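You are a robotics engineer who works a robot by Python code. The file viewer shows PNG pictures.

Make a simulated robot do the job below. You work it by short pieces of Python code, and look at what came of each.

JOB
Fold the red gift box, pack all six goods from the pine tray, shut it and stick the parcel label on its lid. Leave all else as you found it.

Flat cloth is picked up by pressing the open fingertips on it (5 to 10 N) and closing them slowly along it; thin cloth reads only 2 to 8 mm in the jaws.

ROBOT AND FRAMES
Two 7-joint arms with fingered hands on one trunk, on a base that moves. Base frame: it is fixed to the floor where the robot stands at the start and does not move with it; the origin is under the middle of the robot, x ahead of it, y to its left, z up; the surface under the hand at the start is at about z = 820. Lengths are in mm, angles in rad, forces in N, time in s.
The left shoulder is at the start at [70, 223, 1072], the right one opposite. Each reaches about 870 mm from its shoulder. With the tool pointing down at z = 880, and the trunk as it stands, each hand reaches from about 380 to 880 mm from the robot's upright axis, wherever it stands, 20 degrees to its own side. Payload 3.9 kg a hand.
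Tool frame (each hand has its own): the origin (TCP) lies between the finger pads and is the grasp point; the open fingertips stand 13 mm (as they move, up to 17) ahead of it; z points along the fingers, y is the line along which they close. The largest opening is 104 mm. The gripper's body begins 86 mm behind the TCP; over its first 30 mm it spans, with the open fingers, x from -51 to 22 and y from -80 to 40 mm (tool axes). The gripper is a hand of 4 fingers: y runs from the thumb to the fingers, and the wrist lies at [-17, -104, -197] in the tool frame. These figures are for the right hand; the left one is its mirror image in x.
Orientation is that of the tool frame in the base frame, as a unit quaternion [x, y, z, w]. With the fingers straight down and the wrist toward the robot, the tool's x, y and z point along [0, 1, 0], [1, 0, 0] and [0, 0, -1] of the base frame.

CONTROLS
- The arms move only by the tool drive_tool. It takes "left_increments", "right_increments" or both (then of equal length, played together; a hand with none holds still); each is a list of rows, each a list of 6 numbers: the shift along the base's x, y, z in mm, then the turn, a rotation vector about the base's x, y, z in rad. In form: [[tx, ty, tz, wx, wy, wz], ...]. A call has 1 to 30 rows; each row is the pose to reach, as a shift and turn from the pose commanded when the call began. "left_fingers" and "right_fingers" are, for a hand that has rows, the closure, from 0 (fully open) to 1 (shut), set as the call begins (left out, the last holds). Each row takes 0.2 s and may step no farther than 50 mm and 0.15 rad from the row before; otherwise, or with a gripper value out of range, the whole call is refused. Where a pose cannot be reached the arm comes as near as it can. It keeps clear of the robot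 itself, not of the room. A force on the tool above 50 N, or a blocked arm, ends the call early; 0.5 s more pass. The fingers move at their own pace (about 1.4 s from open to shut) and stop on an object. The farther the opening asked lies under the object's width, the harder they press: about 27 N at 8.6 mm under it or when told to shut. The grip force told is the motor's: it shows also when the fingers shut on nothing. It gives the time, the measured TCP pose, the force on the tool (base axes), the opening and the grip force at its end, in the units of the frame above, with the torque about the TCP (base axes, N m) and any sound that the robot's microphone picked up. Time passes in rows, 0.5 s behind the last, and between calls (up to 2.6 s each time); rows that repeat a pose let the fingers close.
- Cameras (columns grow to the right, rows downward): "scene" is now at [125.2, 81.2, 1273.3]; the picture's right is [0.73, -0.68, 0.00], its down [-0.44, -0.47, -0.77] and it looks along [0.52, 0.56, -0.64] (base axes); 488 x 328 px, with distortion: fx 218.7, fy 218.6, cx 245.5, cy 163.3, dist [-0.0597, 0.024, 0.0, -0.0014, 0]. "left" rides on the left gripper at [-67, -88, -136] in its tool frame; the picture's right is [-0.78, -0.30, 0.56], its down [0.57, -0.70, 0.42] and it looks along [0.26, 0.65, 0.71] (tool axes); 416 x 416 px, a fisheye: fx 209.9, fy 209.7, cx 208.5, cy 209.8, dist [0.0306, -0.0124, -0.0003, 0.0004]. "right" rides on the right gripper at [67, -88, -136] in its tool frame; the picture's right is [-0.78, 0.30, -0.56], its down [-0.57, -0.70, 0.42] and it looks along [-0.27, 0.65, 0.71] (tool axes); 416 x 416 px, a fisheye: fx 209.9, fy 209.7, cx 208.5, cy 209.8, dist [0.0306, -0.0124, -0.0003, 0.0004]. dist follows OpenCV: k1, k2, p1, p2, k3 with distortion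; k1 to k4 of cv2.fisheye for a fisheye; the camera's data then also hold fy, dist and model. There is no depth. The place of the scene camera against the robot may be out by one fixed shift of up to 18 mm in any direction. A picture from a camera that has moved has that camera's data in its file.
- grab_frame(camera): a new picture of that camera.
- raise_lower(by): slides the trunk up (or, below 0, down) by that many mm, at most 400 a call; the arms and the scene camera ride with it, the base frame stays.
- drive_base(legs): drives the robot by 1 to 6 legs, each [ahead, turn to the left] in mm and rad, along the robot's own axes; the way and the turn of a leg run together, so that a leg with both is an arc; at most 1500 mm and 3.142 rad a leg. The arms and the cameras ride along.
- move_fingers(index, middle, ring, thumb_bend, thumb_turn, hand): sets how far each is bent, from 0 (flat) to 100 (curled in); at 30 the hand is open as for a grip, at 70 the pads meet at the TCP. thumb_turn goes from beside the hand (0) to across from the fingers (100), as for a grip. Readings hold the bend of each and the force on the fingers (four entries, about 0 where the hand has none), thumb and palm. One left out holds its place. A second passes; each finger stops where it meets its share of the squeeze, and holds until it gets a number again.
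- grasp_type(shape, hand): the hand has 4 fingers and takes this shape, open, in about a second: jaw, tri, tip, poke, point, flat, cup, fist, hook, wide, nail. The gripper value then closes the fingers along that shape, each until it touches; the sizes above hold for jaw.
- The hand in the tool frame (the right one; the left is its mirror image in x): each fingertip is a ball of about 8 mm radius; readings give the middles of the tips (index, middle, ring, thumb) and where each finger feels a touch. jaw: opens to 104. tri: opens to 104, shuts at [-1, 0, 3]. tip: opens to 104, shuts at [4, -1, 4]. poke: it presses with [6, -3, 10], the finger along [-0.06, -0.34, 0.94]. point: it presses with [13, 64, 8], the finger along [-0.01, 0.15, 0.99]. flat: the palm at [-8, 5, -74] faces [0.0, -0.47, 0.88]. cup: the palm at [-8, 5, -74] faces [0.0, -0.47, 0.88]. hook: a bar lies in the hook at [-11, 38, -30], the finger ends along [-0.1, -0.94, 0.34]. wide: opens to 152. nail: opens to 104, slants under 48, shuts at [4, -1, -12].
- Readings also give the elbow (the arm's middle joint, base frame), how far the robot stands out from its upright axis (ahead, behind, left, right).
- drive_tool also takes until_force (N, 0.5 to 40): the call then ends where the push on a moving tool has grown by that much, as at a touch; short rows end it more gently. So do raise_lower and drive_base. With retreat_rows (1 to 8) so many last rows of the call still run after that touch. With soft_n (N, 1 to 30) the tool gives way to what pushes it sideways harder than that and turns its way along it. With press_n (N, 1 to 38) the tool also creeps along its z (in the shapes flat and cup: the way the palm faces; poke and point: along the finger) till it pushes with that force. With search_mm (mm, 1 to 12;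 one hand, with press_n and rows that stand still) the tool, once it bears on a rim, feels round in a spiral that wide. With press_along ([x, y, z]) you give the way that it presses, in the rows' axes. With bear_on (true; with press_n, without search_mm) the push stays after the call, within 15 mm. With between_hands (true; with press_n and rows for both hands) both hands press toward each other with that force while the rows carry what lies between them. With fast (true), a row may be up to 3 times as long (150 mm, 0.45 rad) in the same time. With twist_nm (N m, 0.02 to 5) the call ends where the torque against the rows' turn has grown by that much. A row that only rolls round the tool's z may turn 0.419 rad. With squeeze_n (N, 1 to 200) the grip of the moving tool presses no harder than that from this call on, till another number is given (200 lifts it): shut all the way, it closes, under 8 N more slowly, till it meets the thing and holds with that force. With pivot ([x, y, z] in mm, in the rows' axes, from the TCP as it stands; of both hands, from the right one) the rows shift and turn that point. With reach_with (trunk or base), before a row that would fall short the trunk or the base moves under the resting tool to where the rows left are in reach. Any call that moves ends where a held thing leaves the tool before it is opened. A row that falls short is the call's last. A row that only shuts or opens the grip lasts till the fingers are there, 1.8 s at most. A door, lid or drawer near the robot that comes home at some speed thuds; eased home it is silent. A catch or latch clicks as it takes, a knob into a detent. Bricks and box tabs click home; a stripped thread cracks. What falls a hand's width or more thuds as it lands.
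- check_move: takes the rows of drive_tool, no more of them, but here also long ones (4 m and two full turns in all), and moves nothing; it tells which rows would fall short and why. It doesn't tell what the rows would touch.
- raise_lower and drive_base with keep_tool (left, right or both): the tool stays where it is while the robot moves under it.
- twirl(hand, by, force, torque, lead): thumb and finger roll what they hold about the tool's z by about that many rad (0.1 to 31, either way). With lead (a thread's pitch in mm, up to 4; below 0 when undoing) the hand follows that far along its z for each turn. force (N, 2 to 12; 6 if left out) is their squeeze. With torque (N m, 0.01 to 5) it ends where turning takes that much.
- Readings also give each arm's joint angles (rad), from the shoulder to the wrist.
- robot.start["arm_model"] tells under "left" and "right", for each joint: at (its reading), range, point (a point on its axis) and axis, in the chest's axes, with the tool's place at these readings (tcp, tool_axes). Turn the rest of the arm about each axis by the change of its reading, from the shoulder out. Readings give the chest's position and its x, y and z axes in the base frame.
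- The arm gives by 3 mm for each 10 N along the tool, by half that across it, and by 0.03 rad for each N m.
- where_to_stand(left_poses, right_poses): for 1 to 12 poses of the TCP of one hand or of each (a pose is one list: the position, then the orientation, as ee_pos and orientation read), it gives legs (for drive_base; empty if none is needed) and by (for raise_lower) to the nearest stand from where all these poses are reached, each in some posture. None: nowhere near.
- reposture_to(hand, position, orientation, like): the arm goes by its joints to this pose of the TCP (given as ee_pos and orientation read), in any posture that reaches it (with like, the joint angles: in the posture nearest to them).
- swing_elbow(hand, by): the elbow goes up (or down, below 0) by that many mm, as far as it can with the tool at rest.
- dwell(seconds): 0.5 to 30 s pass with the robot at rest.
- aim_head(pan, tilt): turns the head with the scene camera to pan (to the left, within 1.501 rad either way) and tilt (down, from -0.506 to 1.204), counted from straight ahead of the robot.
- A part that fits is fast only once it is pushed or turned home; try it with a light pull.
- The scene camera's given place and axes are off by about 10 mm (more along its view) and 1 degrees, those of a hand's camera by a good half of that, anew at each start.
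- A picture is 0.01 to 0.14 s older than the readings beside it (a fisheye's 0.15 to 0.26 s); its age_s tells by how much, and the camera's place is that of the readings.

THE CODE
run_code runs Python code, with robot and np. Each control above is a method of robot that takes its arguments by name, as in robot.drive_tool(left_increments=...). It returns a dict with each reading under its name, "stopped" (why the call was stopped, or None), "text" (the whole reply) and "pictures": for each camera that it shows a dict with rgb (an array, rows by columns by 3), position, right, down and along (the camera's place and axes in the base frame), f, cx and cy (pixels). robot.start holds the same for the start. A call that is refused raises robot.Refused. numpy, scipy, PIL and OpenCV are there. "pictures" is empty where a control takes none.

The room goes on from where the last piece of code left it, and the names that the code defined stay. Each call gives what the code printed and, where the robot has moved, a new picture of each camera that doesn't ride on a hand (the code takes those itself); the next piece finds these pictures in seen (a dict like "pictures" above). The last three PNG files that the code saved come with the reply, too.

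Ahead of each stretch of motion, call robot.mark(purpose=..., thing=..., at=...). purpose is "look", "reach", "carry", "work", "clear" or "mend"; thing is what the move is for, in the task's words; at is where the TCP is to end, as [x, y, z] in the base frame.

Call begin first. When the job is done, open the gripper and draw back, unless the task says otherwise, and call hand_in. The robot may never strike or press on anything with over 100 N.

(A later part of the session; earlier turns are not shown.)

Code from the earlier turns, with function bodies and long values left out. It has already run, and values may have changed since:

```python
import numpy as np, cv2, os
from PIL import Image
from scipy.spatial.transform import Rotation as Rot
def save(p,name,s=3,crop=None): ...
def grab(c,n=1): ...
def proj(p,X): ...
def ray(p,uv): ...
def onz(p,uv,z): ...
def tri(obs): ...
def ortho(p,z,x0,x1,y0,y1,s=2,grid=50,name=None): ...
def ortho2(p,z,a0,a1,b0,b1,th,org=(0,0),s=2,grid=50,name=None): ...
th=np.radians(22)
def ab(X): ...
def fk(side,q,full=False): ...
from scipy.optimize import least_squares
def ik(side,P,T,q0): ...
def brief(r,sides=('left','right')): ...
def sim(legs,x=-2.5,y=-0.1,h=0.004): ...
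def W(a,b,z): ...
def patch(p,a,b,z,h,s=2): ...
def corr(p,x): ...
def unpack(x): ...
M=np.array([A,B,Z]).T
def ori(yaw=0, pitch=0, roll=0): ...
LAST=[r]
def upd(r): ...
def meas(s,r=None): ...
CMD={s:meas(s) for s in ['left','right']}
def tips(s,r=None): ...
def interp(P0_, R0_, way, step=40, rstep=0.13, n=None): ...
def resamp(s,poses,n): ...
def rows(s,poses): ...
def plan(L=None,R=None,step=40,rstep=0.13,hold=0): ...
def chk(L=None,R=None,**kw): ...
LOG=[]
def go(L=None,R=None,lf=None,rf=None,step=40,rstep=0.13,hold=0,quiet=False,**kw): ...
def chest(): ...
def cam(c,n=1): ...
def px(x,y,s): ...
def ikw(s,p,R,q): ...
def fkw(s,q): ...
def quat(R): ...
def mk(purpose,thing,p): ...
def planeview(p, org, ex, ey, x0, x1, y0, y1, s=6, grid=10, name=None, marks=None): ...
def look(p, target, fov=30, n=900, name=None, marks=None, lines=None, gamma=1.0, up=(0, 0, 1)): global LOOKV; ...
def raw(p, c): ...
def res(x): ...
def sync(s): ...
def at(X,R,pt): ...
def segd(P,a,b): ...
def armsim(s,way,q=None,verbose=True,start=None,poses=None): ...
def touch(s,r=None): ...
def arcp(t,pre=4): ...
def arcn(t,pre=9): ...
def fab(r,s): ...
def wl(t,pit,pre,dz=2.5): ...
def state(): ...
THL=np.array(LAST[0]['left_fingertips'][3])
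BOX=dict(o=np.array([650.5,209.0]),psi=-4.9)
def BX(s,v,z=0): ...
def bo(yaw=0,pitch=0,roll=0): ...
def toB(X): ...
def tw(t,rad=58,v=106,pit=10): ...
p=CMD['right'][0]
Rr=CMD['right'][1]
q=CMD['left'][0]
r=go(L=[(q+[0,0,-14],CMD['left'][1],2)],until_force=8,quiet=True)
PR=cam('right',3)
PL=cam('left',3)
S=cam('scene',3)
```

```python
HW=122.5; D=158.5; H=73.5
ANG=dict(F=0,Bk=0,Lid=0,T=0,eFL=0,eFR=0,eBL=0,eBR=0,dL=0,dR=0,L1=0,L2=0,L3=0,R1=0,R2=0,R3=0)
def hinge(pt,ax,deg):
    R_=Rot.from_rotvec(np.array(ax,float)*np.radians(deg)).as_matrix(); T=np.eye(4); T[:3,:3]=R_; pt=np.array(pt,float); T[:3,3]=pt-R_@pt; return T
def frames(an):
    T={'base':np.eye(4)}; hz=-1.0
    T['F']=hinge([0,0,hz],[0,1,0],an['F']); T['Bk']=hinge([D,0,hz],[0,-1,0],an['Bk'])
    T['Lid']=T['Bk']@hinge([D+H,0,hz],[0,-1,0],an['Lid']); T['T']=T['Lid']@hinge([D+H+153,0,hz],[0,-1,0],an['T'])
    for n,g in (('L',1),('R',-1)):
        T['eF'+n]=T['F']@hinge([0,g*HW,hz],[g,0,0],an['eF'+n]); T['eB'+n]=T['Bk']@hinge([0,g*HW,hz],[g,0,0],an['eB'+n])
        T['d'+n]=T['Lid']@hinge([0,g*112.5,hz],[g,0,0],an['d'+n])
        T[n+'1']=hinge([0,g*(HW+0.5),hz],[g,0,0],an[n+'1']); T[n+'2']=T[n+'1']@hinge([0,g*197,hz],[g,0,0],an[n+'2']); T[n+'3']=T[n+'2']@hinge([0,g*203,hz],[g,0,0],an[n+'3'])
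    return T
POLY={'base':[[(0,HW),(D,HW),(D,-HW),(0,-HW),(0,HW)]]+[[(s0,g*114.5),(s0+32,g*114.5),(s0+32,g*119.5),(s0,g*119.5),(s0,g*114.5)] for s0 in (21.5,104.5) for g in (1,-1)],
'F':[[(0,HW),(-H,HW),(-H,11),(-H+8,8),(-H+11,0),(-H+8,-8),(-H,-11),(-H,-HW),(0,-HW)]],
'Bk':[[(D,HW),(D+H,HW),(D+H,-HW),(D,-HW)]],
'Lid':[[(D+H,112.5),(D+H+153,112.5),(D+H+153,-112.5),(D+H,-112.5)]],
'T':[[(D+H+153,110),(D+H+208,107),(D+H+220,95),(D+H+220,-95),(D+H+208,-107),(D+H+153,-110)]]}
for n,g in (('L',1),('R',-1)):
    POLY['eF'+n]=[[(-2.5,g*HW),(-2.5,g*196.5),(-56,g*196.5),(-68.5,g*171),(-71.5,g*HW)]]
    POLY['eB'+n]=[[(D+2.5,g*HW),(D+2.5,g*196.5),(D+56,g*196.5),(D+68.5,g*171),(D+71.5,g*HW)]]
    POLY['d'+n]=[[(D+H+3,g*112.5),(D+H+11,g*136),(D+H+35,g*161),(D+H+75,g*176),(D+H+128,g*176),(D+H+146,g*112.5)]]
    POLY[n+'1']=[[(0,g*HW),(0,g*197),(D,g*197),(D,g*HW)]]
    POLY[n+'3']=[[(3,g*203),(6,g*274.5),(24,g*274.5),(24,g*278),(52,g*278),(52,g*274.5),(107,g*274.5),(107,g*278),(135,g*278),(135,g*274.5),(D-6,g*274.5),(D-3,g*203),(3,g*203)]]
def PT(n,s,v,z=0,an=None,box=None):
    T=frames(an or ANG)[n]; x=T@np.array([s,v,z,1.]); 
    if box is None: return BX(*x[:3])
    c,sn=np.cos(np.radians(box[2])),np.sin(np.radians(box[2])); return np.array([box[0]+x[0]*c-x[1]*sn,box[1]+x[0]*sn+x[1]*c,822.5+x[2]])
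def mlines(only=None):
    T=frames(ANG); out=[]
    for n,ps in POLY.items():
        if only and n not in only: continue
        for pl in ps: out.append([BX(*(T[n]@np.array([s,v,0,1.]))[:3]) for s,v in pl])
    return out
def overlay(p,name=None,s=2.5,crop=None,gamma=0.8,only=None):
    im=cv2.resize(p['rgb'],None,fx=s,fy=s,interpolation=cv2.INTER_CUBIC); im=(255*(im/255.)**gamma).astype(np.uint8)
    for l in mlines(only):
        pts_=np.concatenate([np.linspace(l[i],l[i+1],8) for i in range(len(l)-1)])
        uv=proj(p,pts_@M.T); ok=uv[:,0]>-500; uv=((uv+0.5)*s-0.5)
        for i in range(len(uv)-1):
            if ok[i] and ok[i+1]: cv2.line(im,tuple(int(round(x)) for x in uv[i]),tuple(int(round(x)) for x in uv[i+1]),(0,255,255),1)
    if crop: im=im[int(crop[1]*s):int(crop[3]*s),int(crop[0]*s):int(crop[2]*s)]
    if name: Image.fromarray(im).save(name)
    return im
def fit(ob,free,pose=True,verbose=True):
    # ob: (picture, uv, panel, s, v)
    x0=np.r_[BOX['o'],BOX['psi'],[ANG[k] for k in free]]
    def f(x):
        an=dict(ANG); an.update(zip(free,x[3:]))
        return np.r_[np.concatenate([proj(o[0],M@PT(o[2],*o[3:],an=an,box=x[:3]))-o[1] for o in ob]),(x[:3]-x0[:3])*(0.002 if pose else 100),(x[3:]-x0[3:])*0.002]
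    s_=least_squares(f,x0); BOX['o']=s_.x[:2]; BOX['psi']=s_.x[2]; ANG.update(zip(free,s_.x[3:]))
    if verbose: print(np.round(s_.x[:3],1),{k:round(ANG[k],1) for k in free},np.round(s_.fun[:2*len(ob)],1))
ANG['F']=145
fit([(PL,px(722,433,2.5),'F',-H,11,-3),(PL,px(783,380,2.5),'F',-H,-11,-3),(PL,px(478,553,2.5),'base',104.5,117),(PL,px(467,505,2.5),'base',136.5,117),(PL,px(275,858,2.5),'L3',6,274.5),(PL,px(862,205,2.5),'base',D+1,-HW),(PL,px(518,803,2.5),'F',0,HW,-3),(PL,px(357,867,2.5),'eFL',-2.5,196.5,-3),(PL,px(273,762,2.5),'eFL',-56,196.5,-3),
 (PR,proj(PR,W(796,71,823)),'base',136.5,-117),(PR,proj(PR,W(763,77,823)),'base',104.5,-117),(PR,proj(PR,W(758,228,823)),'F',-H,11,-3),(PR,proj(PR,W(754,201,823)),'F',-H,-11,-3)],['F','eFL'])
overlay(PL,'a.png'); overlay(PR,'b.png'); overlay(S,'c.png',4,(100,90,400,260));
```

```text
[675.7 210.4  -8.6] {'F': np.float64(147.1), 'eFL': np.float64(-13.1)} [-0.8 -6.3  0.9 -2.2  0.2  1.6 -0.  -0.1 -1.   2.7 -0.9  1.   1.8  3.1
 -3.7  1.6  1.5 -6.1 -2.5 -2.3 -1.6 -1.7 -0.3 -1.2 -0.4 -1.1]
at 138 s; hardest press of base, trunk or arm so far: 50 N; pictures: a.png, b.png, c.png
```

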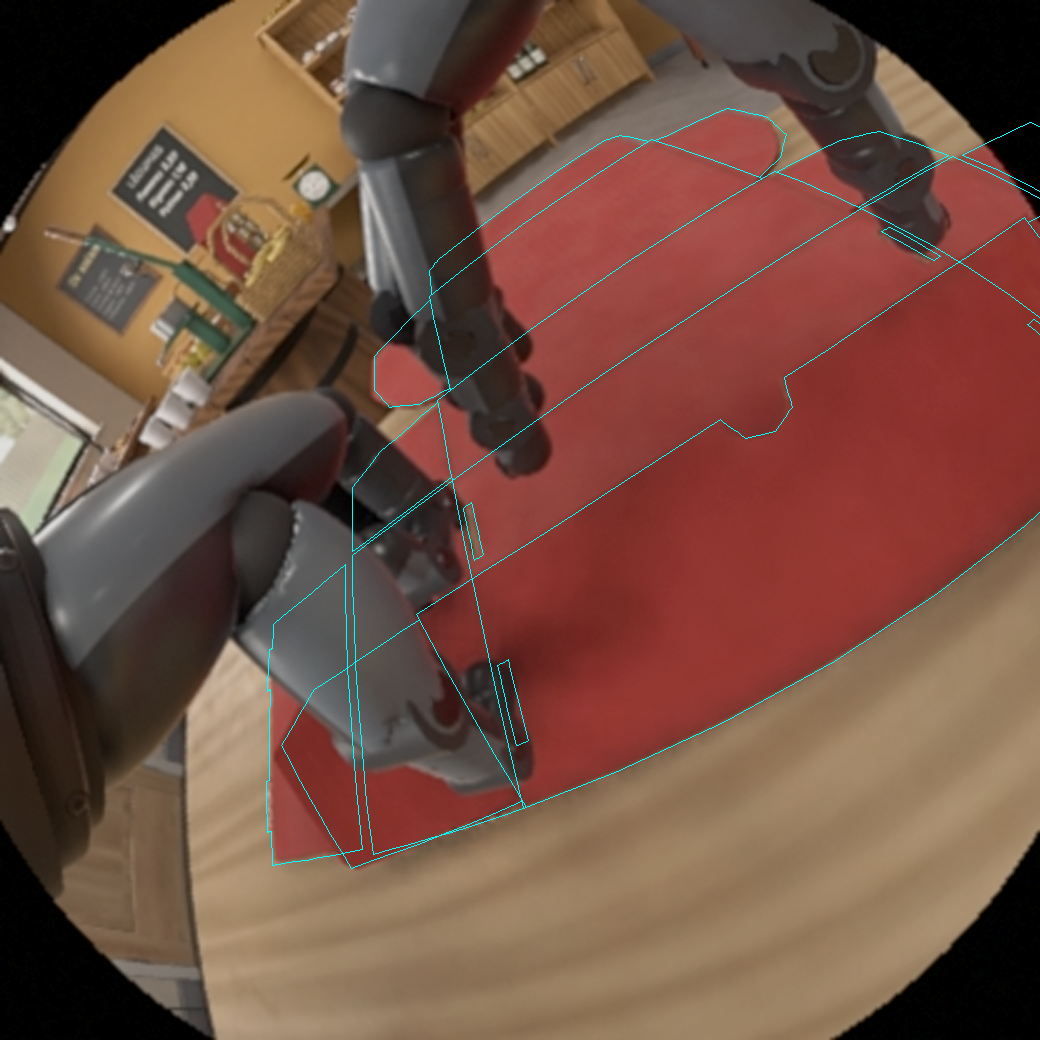

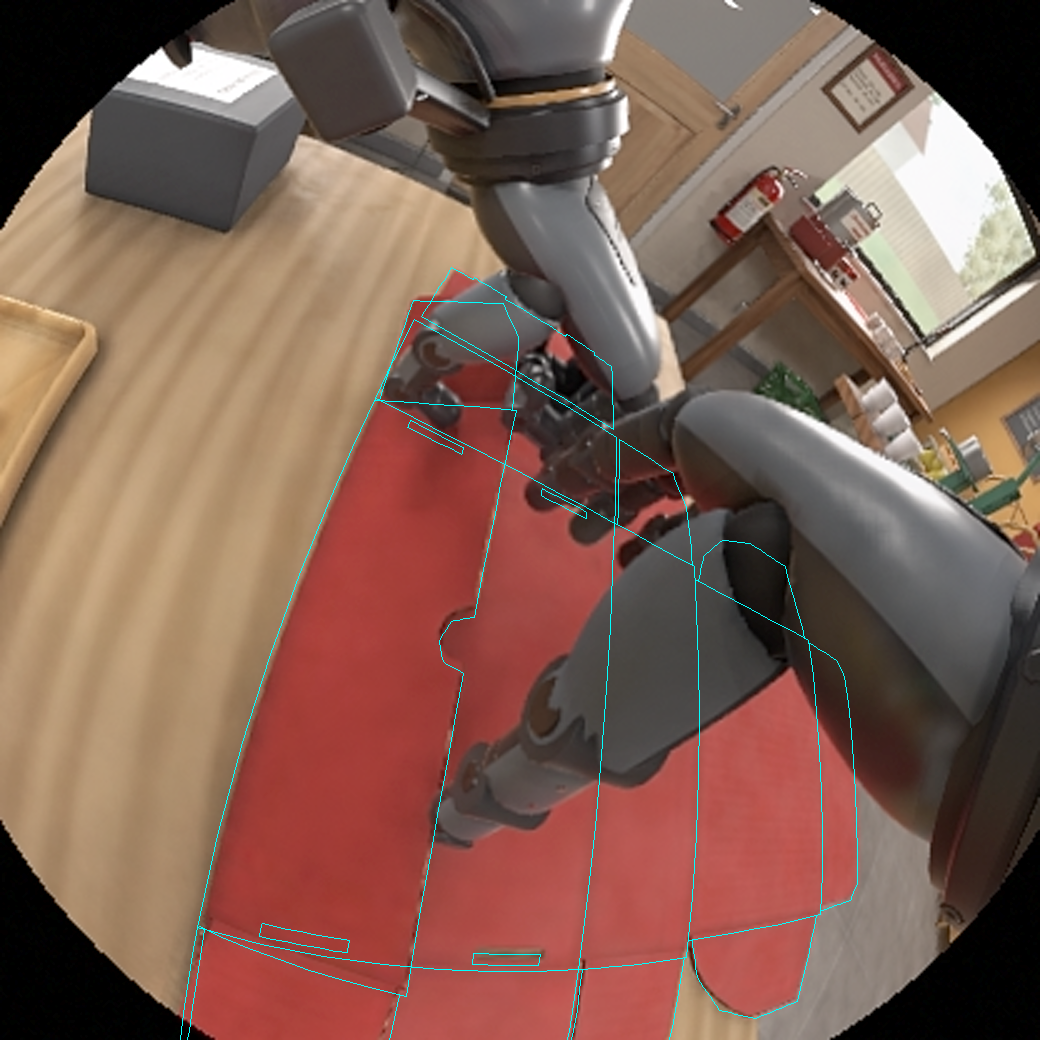

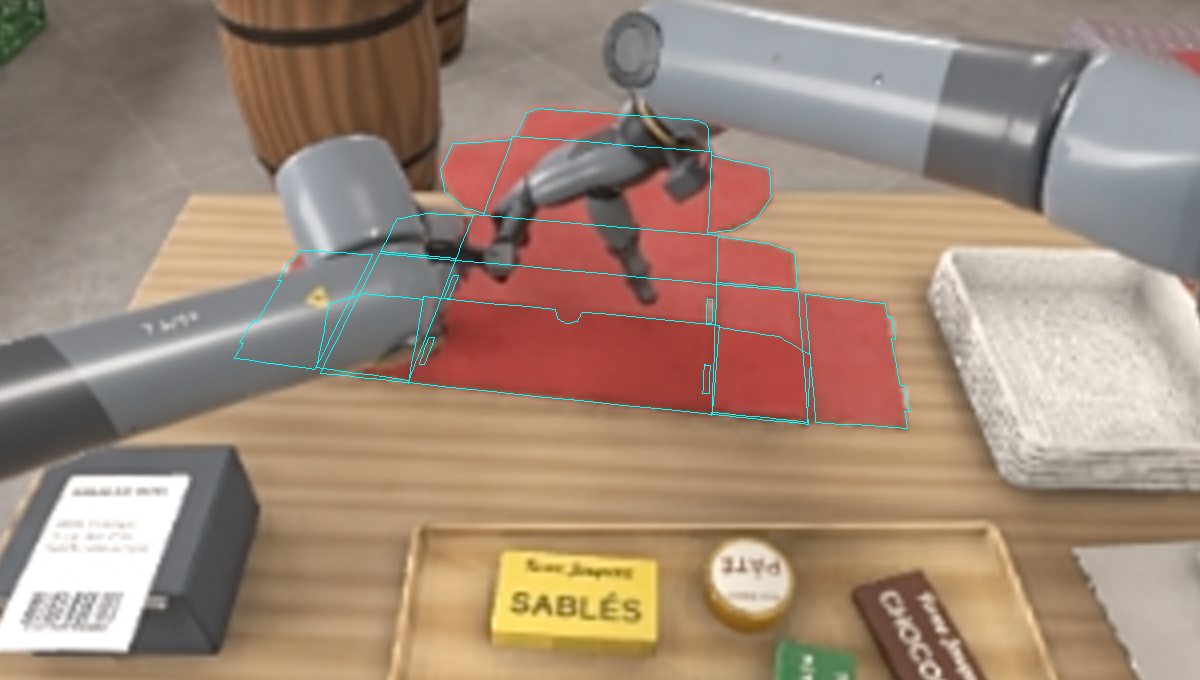

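```python
Rh=bo(90,2.2,-20)
mk('work','floor of the red gift box (hold down)',BX(104,-25,10))
sync('right')
wayR=[(BX(100,-25,60),Rh),(BX(104,-25,22),Rh,20)]
armsim('right',wayR)
r=go(R=wayR,quiet=True)
r=go(R=[(BX(104,-25,13),Rh,3)]+[(BX(104,-25,13),Rh)]*3,press_n=14,bear_on=True,quiet=True); print(r['right_finger forces'],toB(tips('right')))
mk('work','front wall of the red gift box (let it spring back)',tw(52,50,104)[0])
print(toB(tips('left')[3]))
r=go(L=[tw(t,44+(140-t)*0.08,104,pit=min(12,2+(140-t)*0.4)) for t in np.arange(140,49,-11)],hold=1,quiet=True); print(fab(r,'left'),r['left_finger forces'],toB(tips('left')[3]))
PR=cam('right',2); PL=cam('left',2); ANG['F']=70; ANG['eFL']=0
overlay(PL,'a.png'); overlay(PR,'b.png');
```

```text
[752. 189. 888.] e0 el[ 425.  -88. 1169.] wr[ 719.   88. 1085.] card120 [ 1.52  0.61 -1.52  1.14  2.02 -0.76 -0.67]
[761. 180. 885.] e0 el[ 422. -102. 1168.] wr[ 711.   79. 1078.] card110 [ 1.5   0.66 -1.53  1.22  1.97 -0.66 -0.75]
[771. 171. 882.] e0 el[ 418. -115. 1165.] wr[ 703.   68. 1069.] card100 [ 1.48  0.7  -1.54  1.28  1.91 -0.57 -0.83]
[775. 170. 844.] e0 el[ 420. -105. 1142.] wr[ 707.   67. 1031.] card90 [ 1.42  0.64 -1.54  1.19  1.91 -0.55 -0.9 ]
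[7.8, 0.0, 0.0, 0.1, 6.6, 0.0] [[ 93.7  37.2   7.4]
 [116.2  37.2  13. ]
 [137.7  37.2  24.7]
 [104.1 -83.6   6.9]]
[ 24.6 104.5  34.9]
[1.2 0.4 4.3] [0.0, 3.4, 0.0, 0.0, 0.5, 0.0] [ 22.9 105.7  38.6]
at 143 s; hardest press of base, trunk or arm so far: 50 N; pictures: scene, a.png, b.png
```

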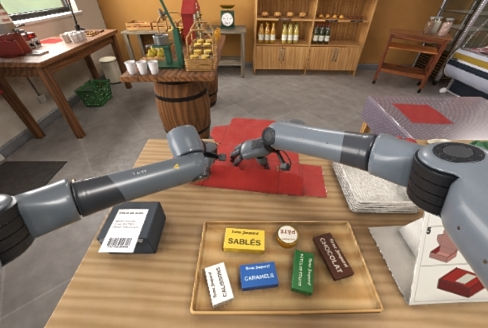

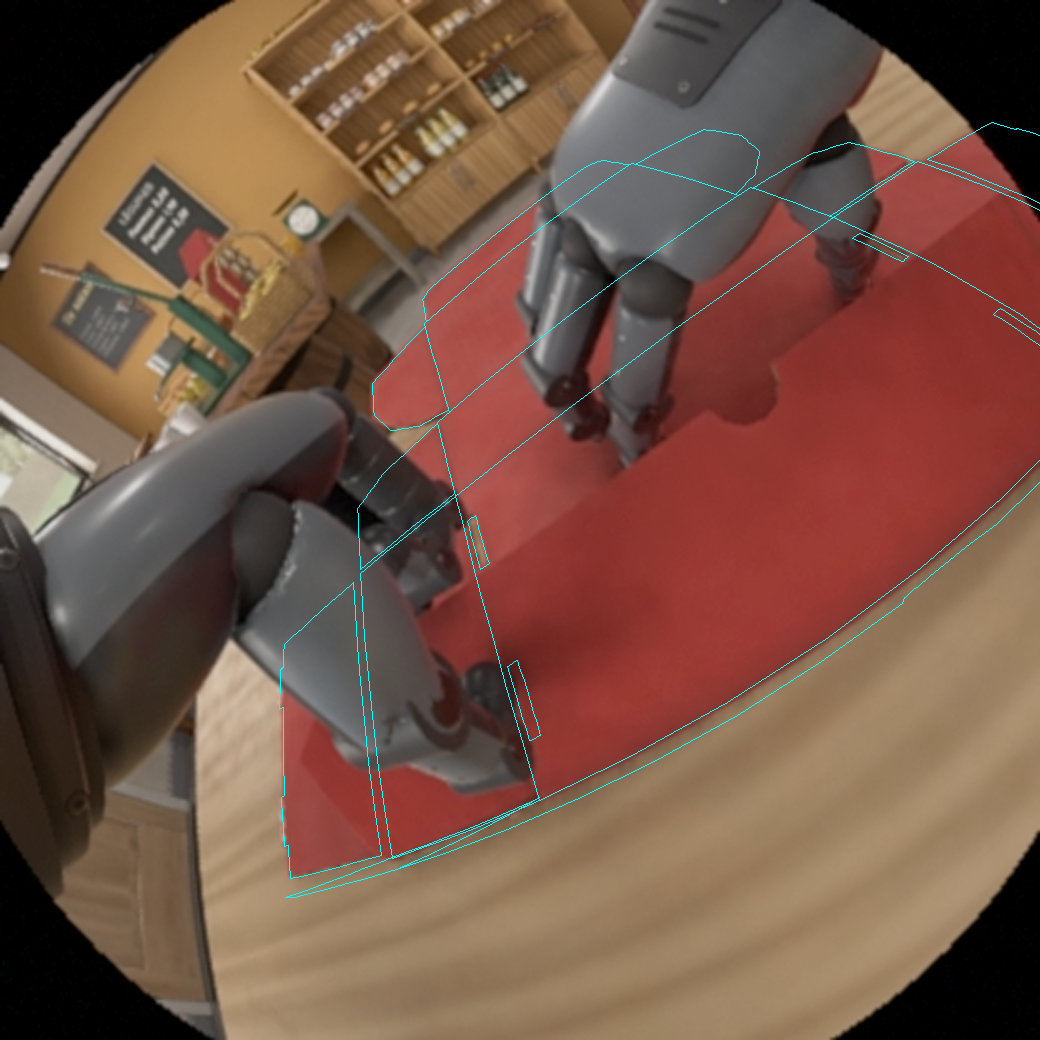

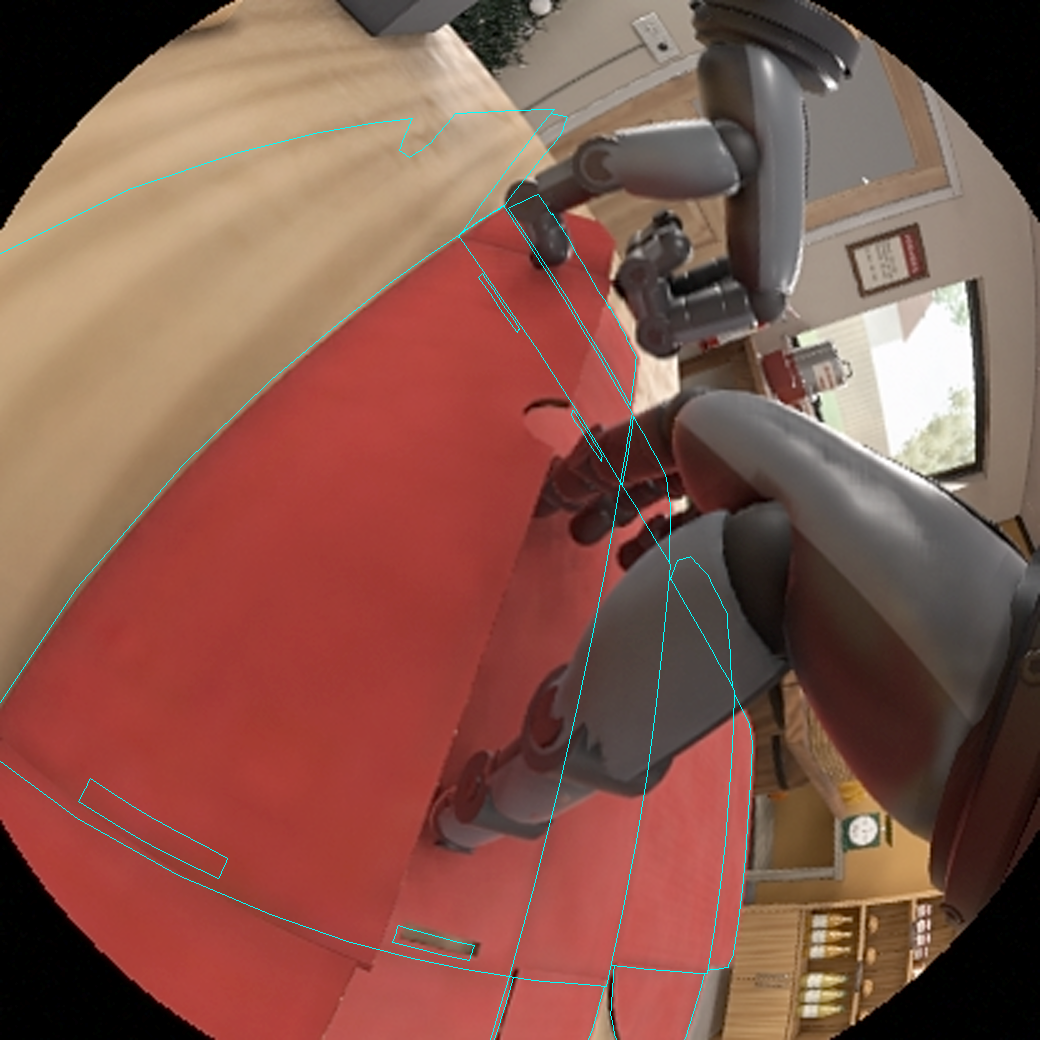

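```python
print(LAST[0]['stopped']); print([l for l in LAST[0]['text'].split('\n') if l.split(':')[0] not in robot.start])
print([ (l['t'],l['stopped']) for l in LOG[-6:]])
```

```text
stopped in row 3 (left hand): the held thing left the tool; the commanded pose is now the measured one
['left_touch: [-, [10.9, -1.8, -23.8], -, [4.9, -23.4, -5.0]]', 'right_still pressing with: 14', 'right_touch: [[17.3, 61.4, 9.0], -, -, [2.7, -66.6, 7.2]]', "left joints allow a turn about the tool's z of: [1.571, -1.396]", 'hardest press of base, trunk or arm so far: 50 N', 'stops so far: 1', 'stopped in row 3 (left hand): the held thing left the tool; the commanded pose is now the measured one']
[(133.5, None), (136.1, None), (137.6, "stopped in row 5 (left hand): the force on the tool changed by as much as was asked; the commanded pose now lies on the row's line, as far along as the tool got"), (140.2, None), (141.9, None), (142.9, 'stopped in row 3 (left hand): the held thing left the tool; the commanded pose is now the measured one')]
at 143 s; hardest press of base, trunk or arm so far: 50 N; pictures: none, as the robot has not moved
```

```python
sync('left')
way=[tw(138,50,104,6),tw(132,56,104,10)]+[tw(t,58,104,12) for t in np.arange(122,49,-12)]
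r=go(L=way,hold=1,quiet=True); print(r['stopped'],fab(r,'left'),r['left_finger forces'],toB(tips('left')[3]))
PR=cam('right',2); PL=cam('left',2); ANG['F']=70; ANG['eFL']=0
overlay(PL,'a.png'); overlay(PR,'b.png');
```

```text
stopped in row 3 (left hand): the held thing left the tool; the commanded pose is now the measured one [-0.6 -0.9  2.1] [0.1, 0.0, 0.1, 0.1, 2.3, 0.1] [ 26.8 106.8  43.6]
at 146 s; hardest press of base, trunk or arm so far: 50 N; pictures: scene, a.png, b.png
```

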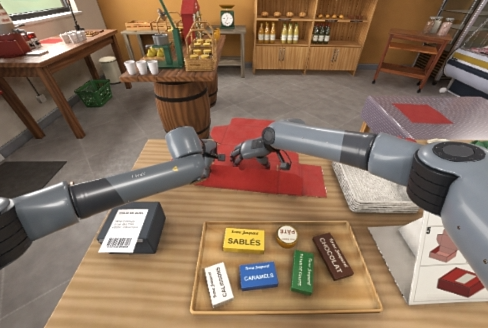

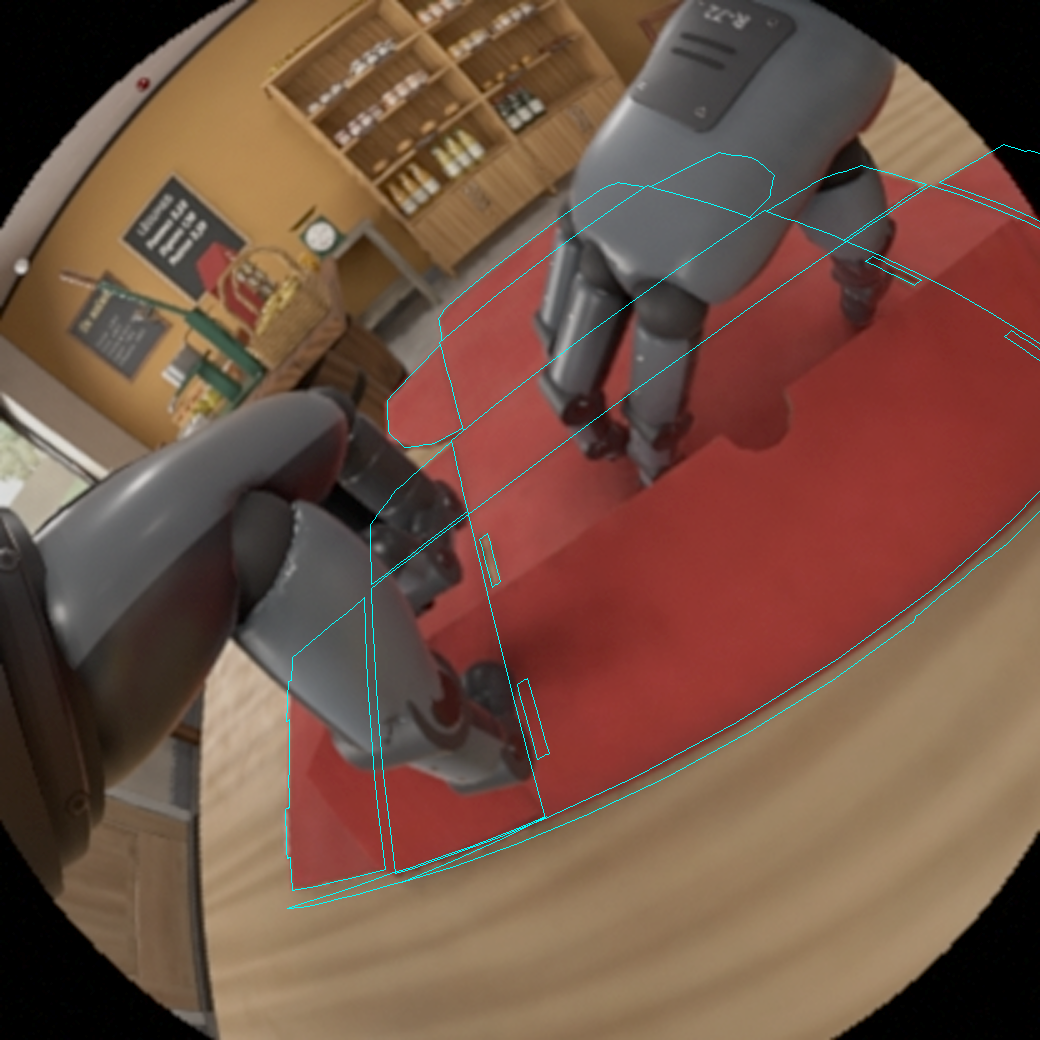

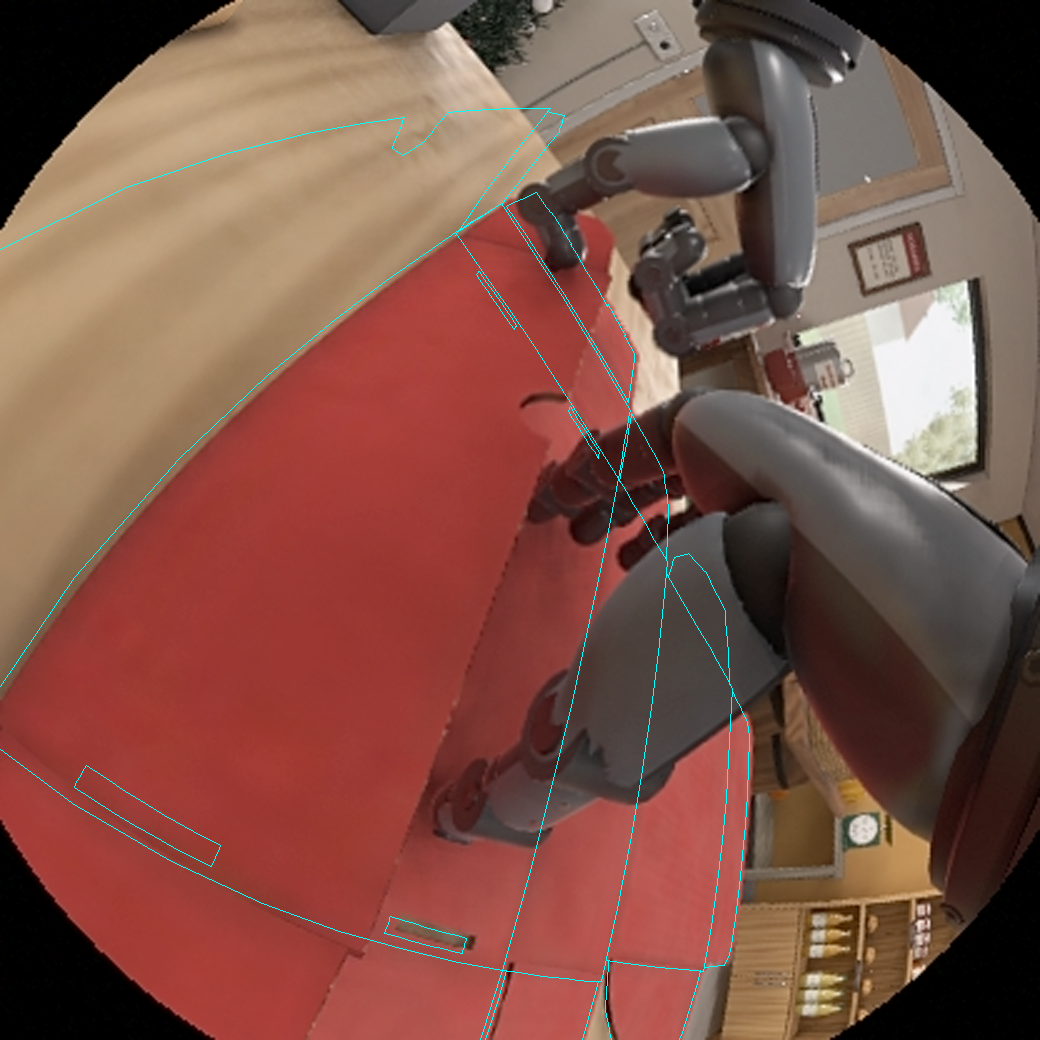

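```python
sync('left')
way=[tw(t,58,104,12) for t in np.arange(126,49,-11)]
r=go(L=way,hold=1,quiet=True); print(r['stopped'],fab(r,'left'),r['left_finger forces'],toB(tips('left')[3]))
PR=cam('right',2); PL=cam('left',2); ANG['F']=90; ANG['eFL']=0
overlay(PL,'a.png'); overlay(PR,'b.png');
```

```text
None [-1.   0.8  2.5] [3.0, 0.1, 0.1, 0.1, 0.0, 0.1] [-38.  103.7  43.9]
at 150 s; hardest press of base, trunk or arm so far: 50 N; pictures: scene, a.png, b.png
```

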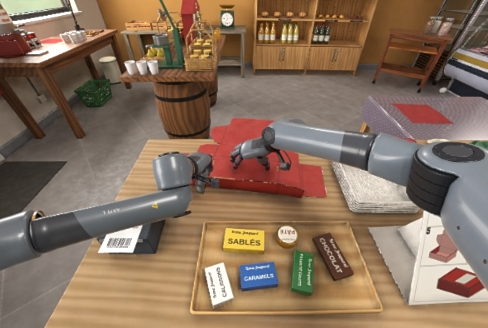

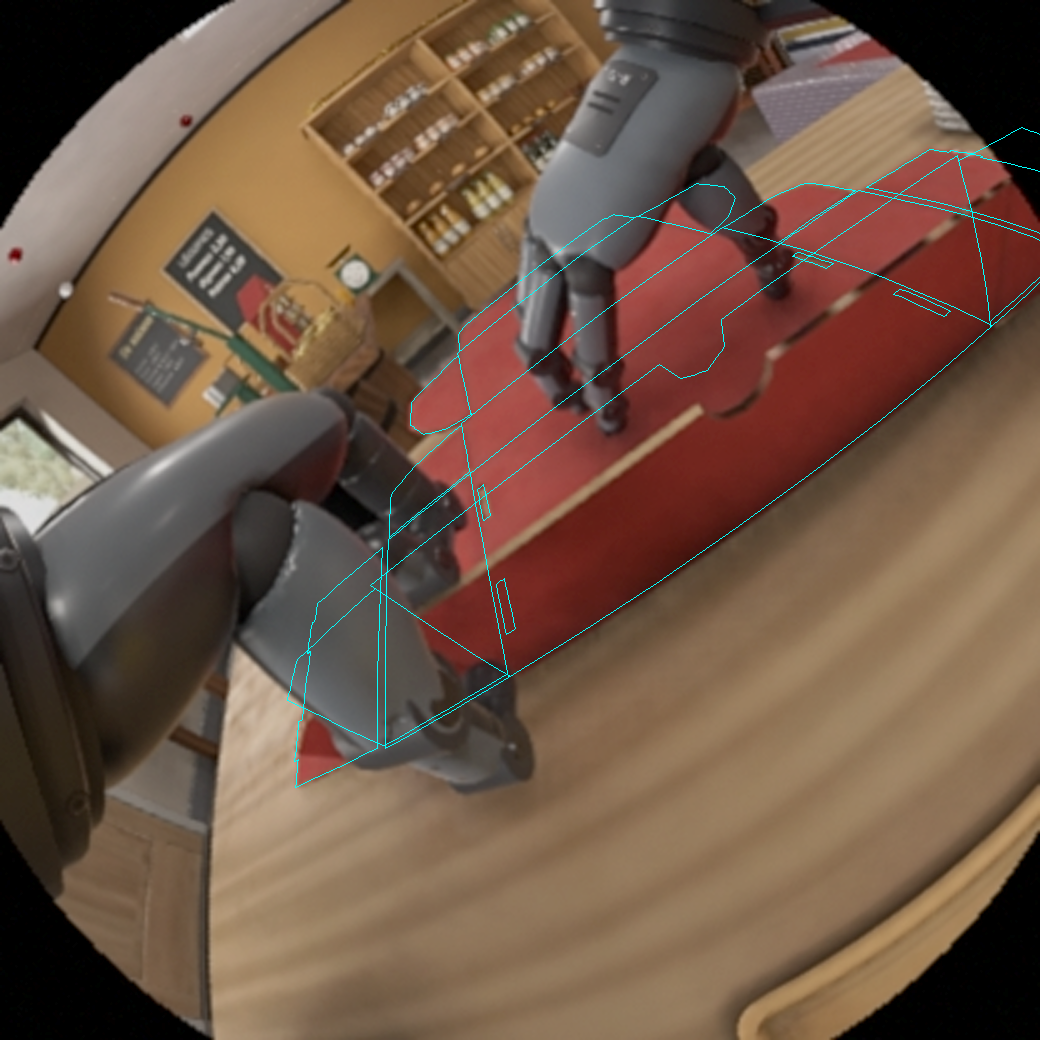

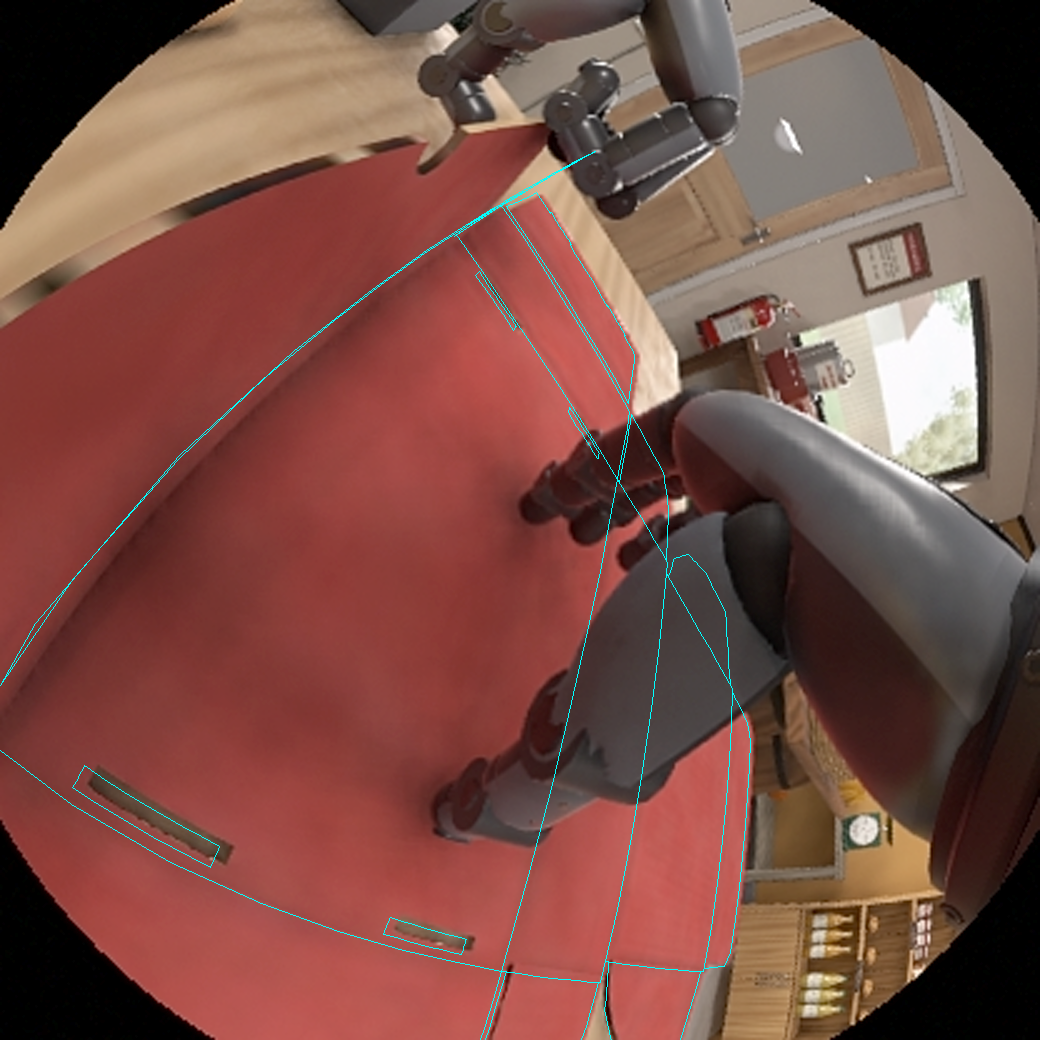

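```python
def go2(L=None,R=None,**kw):
    # as go, but carries on when the robot only thinks it dropped something
    for k in range(4):
        ps=plan(L,R,kw.get('step',40),kw.get('rstep',0.13),0)
        r=go(L=L,R=R,**kw)
        if not (r['stopped'] and 'held thing' in r['stopped']): return r
        i=int(r['stopped'].split('row ')[1].split()[0]); i=max(i-1,0)
        L=[(p,R_,50) for p,R_ in ps['left'][i:]] if 'left' in ps else None
        R=[(p,R_,50) for p,R_ in ps['right'][i:]] if 'right' in ps else None
        kw.pop('lf',None); kw.pop('rf',None); print('went on after row',i)
    return r
mk('clear','front wall of the red gift box',BX(-20,190,105))
p=CMD['left'][0]
r=go2(L=[(p+[0,0,25],CMD['left'][1],13),(BX(-20,190,105),bo(-30,8))],quiet=True)
PR=cam('right',2); PL=cam('left',2); S=cam('scene',2); ANG['F']=90
overlay(PL,'a.png'); overlay(PR,'b.png'); overlay(S,'c.png',4,(100,90,400,260));
```

```text
at 153 s; hardest press of base, trunk or arm so far: 50 N; pictures: scene, a.png, b.png, c.png
```

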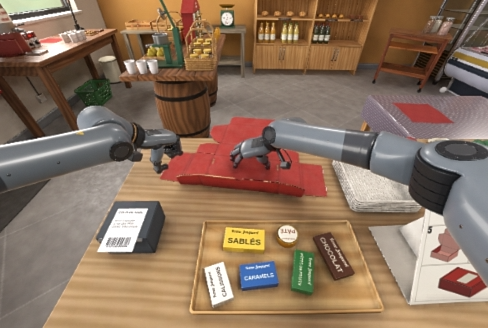

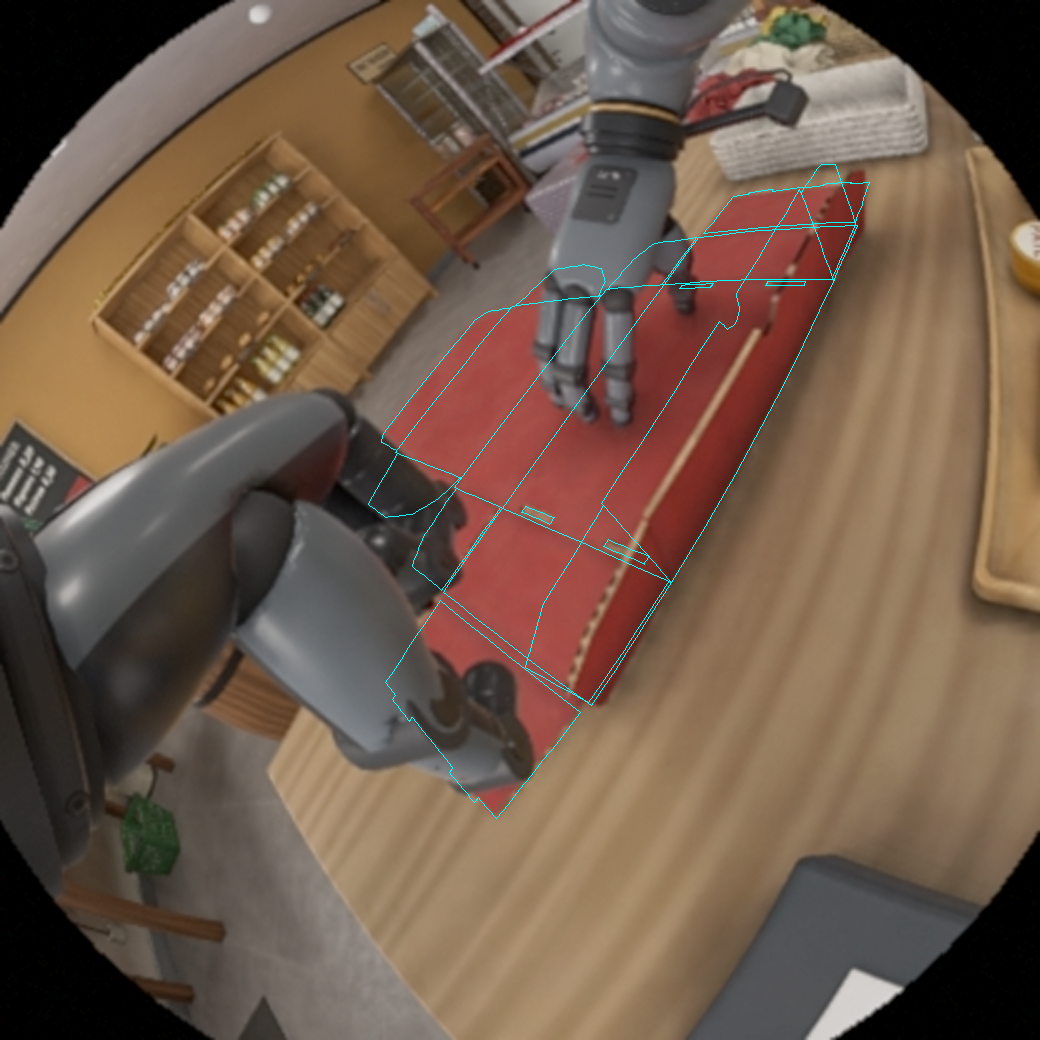

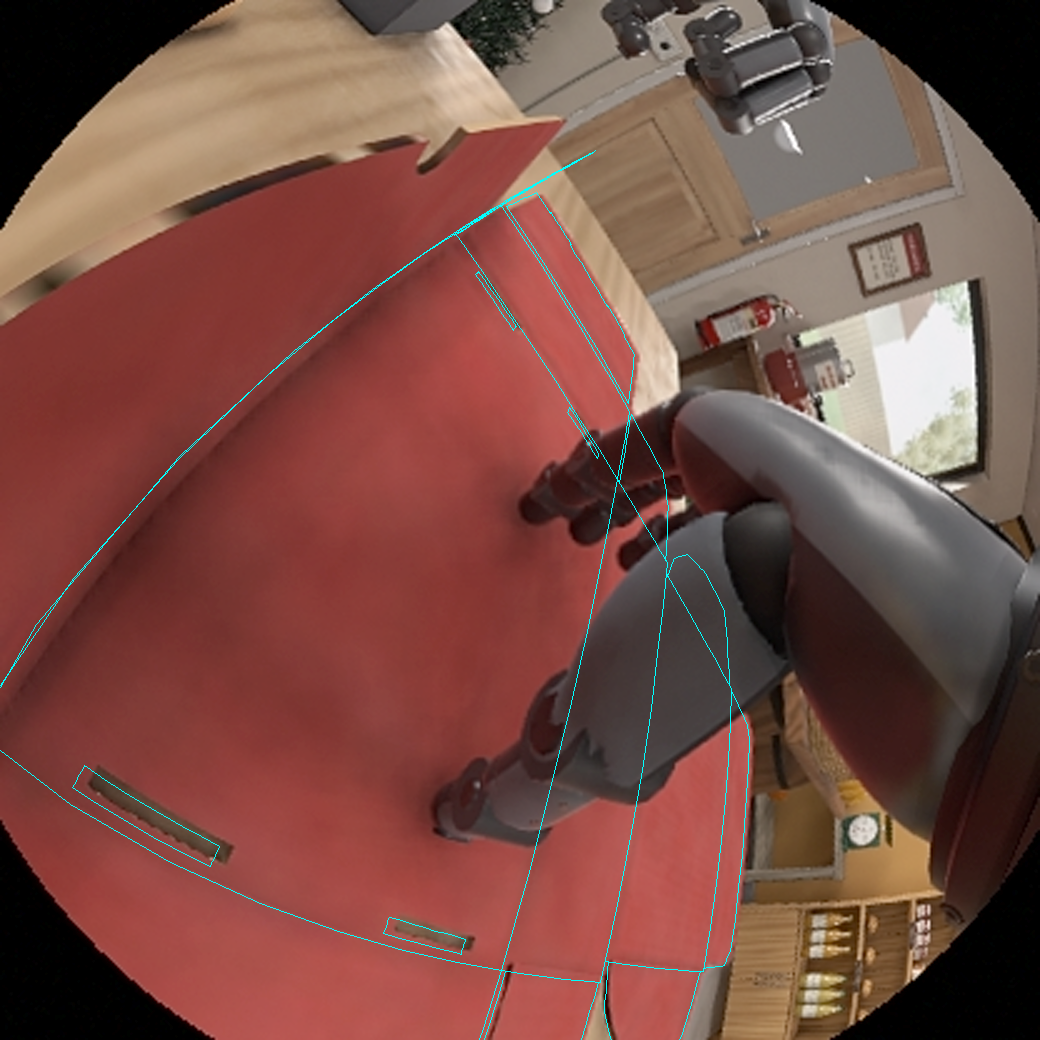

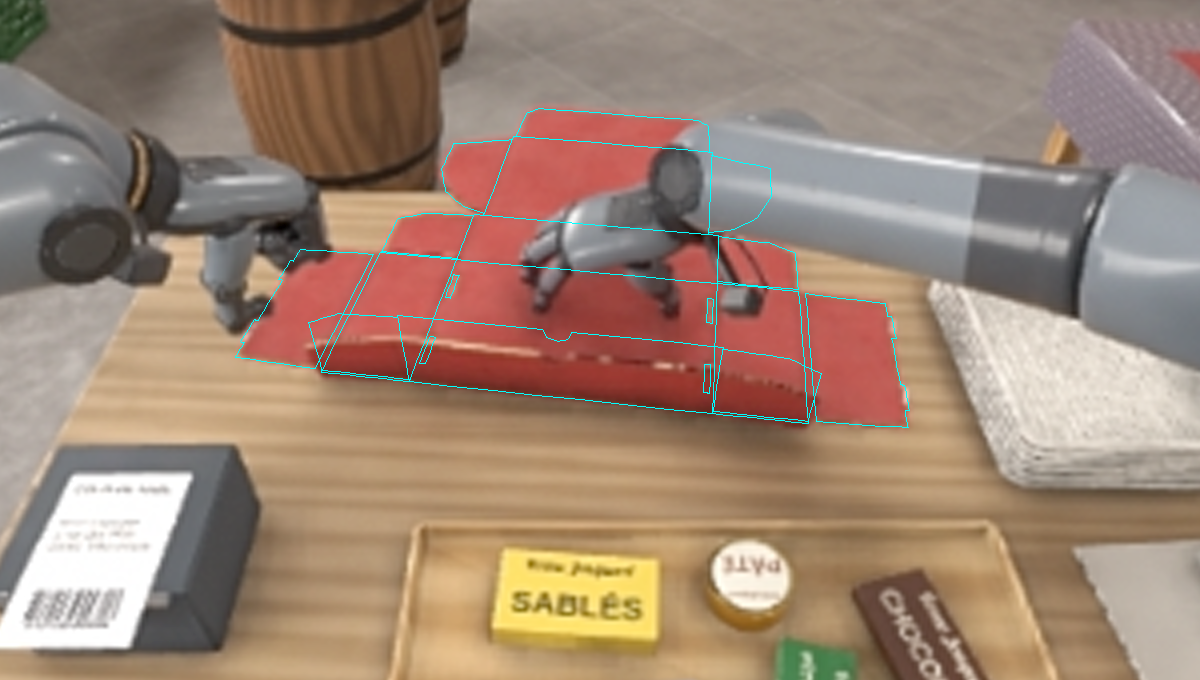

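```python
ANG['F']=72
fit([(PL,px(758,330,2.5),'F',-H,11,-1.5),(PL,px(644,522,2.5),'F',-H,HW,-1.5),(PR,px(466,130,2.5),'F',-H,11,0),(PR,px(422,142,2.5),'F',-H,-11,0),(PL,px(571,683,2.5),'eFL',-56,196.5,-1.5),(PL,px(863,172,2.5),'eFR',-56,-196.5,-1.5),(PL,px(497,817,2.5),'L3',6,274.5),(PL,px(538,515,2.5),'base',120.5,117),(PR,px(160,816,2.5),'base',37.5,-117),(PR,px(432,937,2.5),'base',120.5,-117)],['F','eFL','eFR'])
```

```text
[677.2 210.1  -8.3] {'F': np.float64(73.6), 'eFL': np.float64(-4.5), 'eFR': np.float64(-6.3)} [-0.3 -1.4 -0.6 -1.1 -0.1 -0.6  1.6 -2.4 -2.7  4.6  0.5 -1.9 -0.3  0.6
 -0.9  0.  -0.8  3.6  0.5 -0.4]
at 153 s; hardest press of base, trunk or arm so far: 50 N; pictures: none, as the robot has not moved
```

```python
ANG['eFL']=0; ANG['eFR']=0
mk('reach','front left ear of the red gift box',BX(-45,182,25))
r=upd(robot.grasp_type(shape='point',hand='left')); print(r['left_fingertips'],r['left_bend']); sync('left')
PTL=np.array(r['left_fingertips'][0])
Rl=bo(-60,-5)
def ear(phi,d=54,z=28,s0=-5,g=1):
    f=np.radians(phi); return BX(s0+d*np.sin(f)-9.5*np.cos(f),g*(HW+d*np.cos(f)+9.5*np.sin(f)),z)
wayL=[(at(BX(-48,180,85),Rl,PTL),Rl),(at(BX(-45,178,30),Rl,PTL),Rl,25)]
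stroke=[(at(ear(f,s0=-3-max(0,f-100)*0.2),Rl,PTL),Rl) for f in np.arange(-10,161,12)]
armsim('left',wayL+stroke[::3])
r=go(L=wayL,quiet=True); print(toB(tips('left')))
PR=cam('right',1); PL=cam('left',1); overlay(PL,'a.png'); overlay(PR,'b.png');
```

```text
[[-13.7, 62.9, -0.7], [10.9, -6.8, -52.0], [29.9, -9.7, -58.8], [-21.4, 32.3, -27.0]] [29.0, 98.0, 97.0, 98.0, 83.0]
[675. 414. 923.] e0 el[ 288.  662. 1168.] wr[ 602.  511. 1111.] card661 [ 1.11  1.38 -1.17  1.85  1.67 -0.69 -0.13]
[655. 444. 916.] e0 el[ 293.  659. 1165.] wr[ 620.  536. 1116.] card661 [ 1.1   1.36 -1.11  1.73  1.91 -0.93 -0.56]
[646. 457. 885.] e0 el[ 301.  655. 1153.] wr[ 630.  544. 1090.] card661 [ 1.07  1.31 -1.12  1.66  1.94 -1.01 -0.74]
[670. 449. 855.] e0 el[ 324.  637. 1134.] wr[ 654.  536. 1060.] card661 [ 1.07  1.19 -1.14  1.53  1.91 -1.   -0.78]
[729. 422. 855.] e0 el[ 373.  583. 1120.] wr[ 712.  509. 1060.] card660 [ 1.17  0.95 -1.15  1.19  1.89 -1.08 -0.85]
[715. 359. 855.] e0 el[ 377.  577. 1121.] wr[ 699.  446. 1060.] card633 [ 1.19  0.93 -1.19  1.34  1.82 -1.   -0.66]
[[-47.7 176.3  28.6]
 [-58.  245.   89.7]
 [-42.5 255.8  96.1]
 [-67.1 201.   56.8]]
at 158 s; hardest press of base, trunk or arm so far: 50 N; pictures: scene, a.png, b.png
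```

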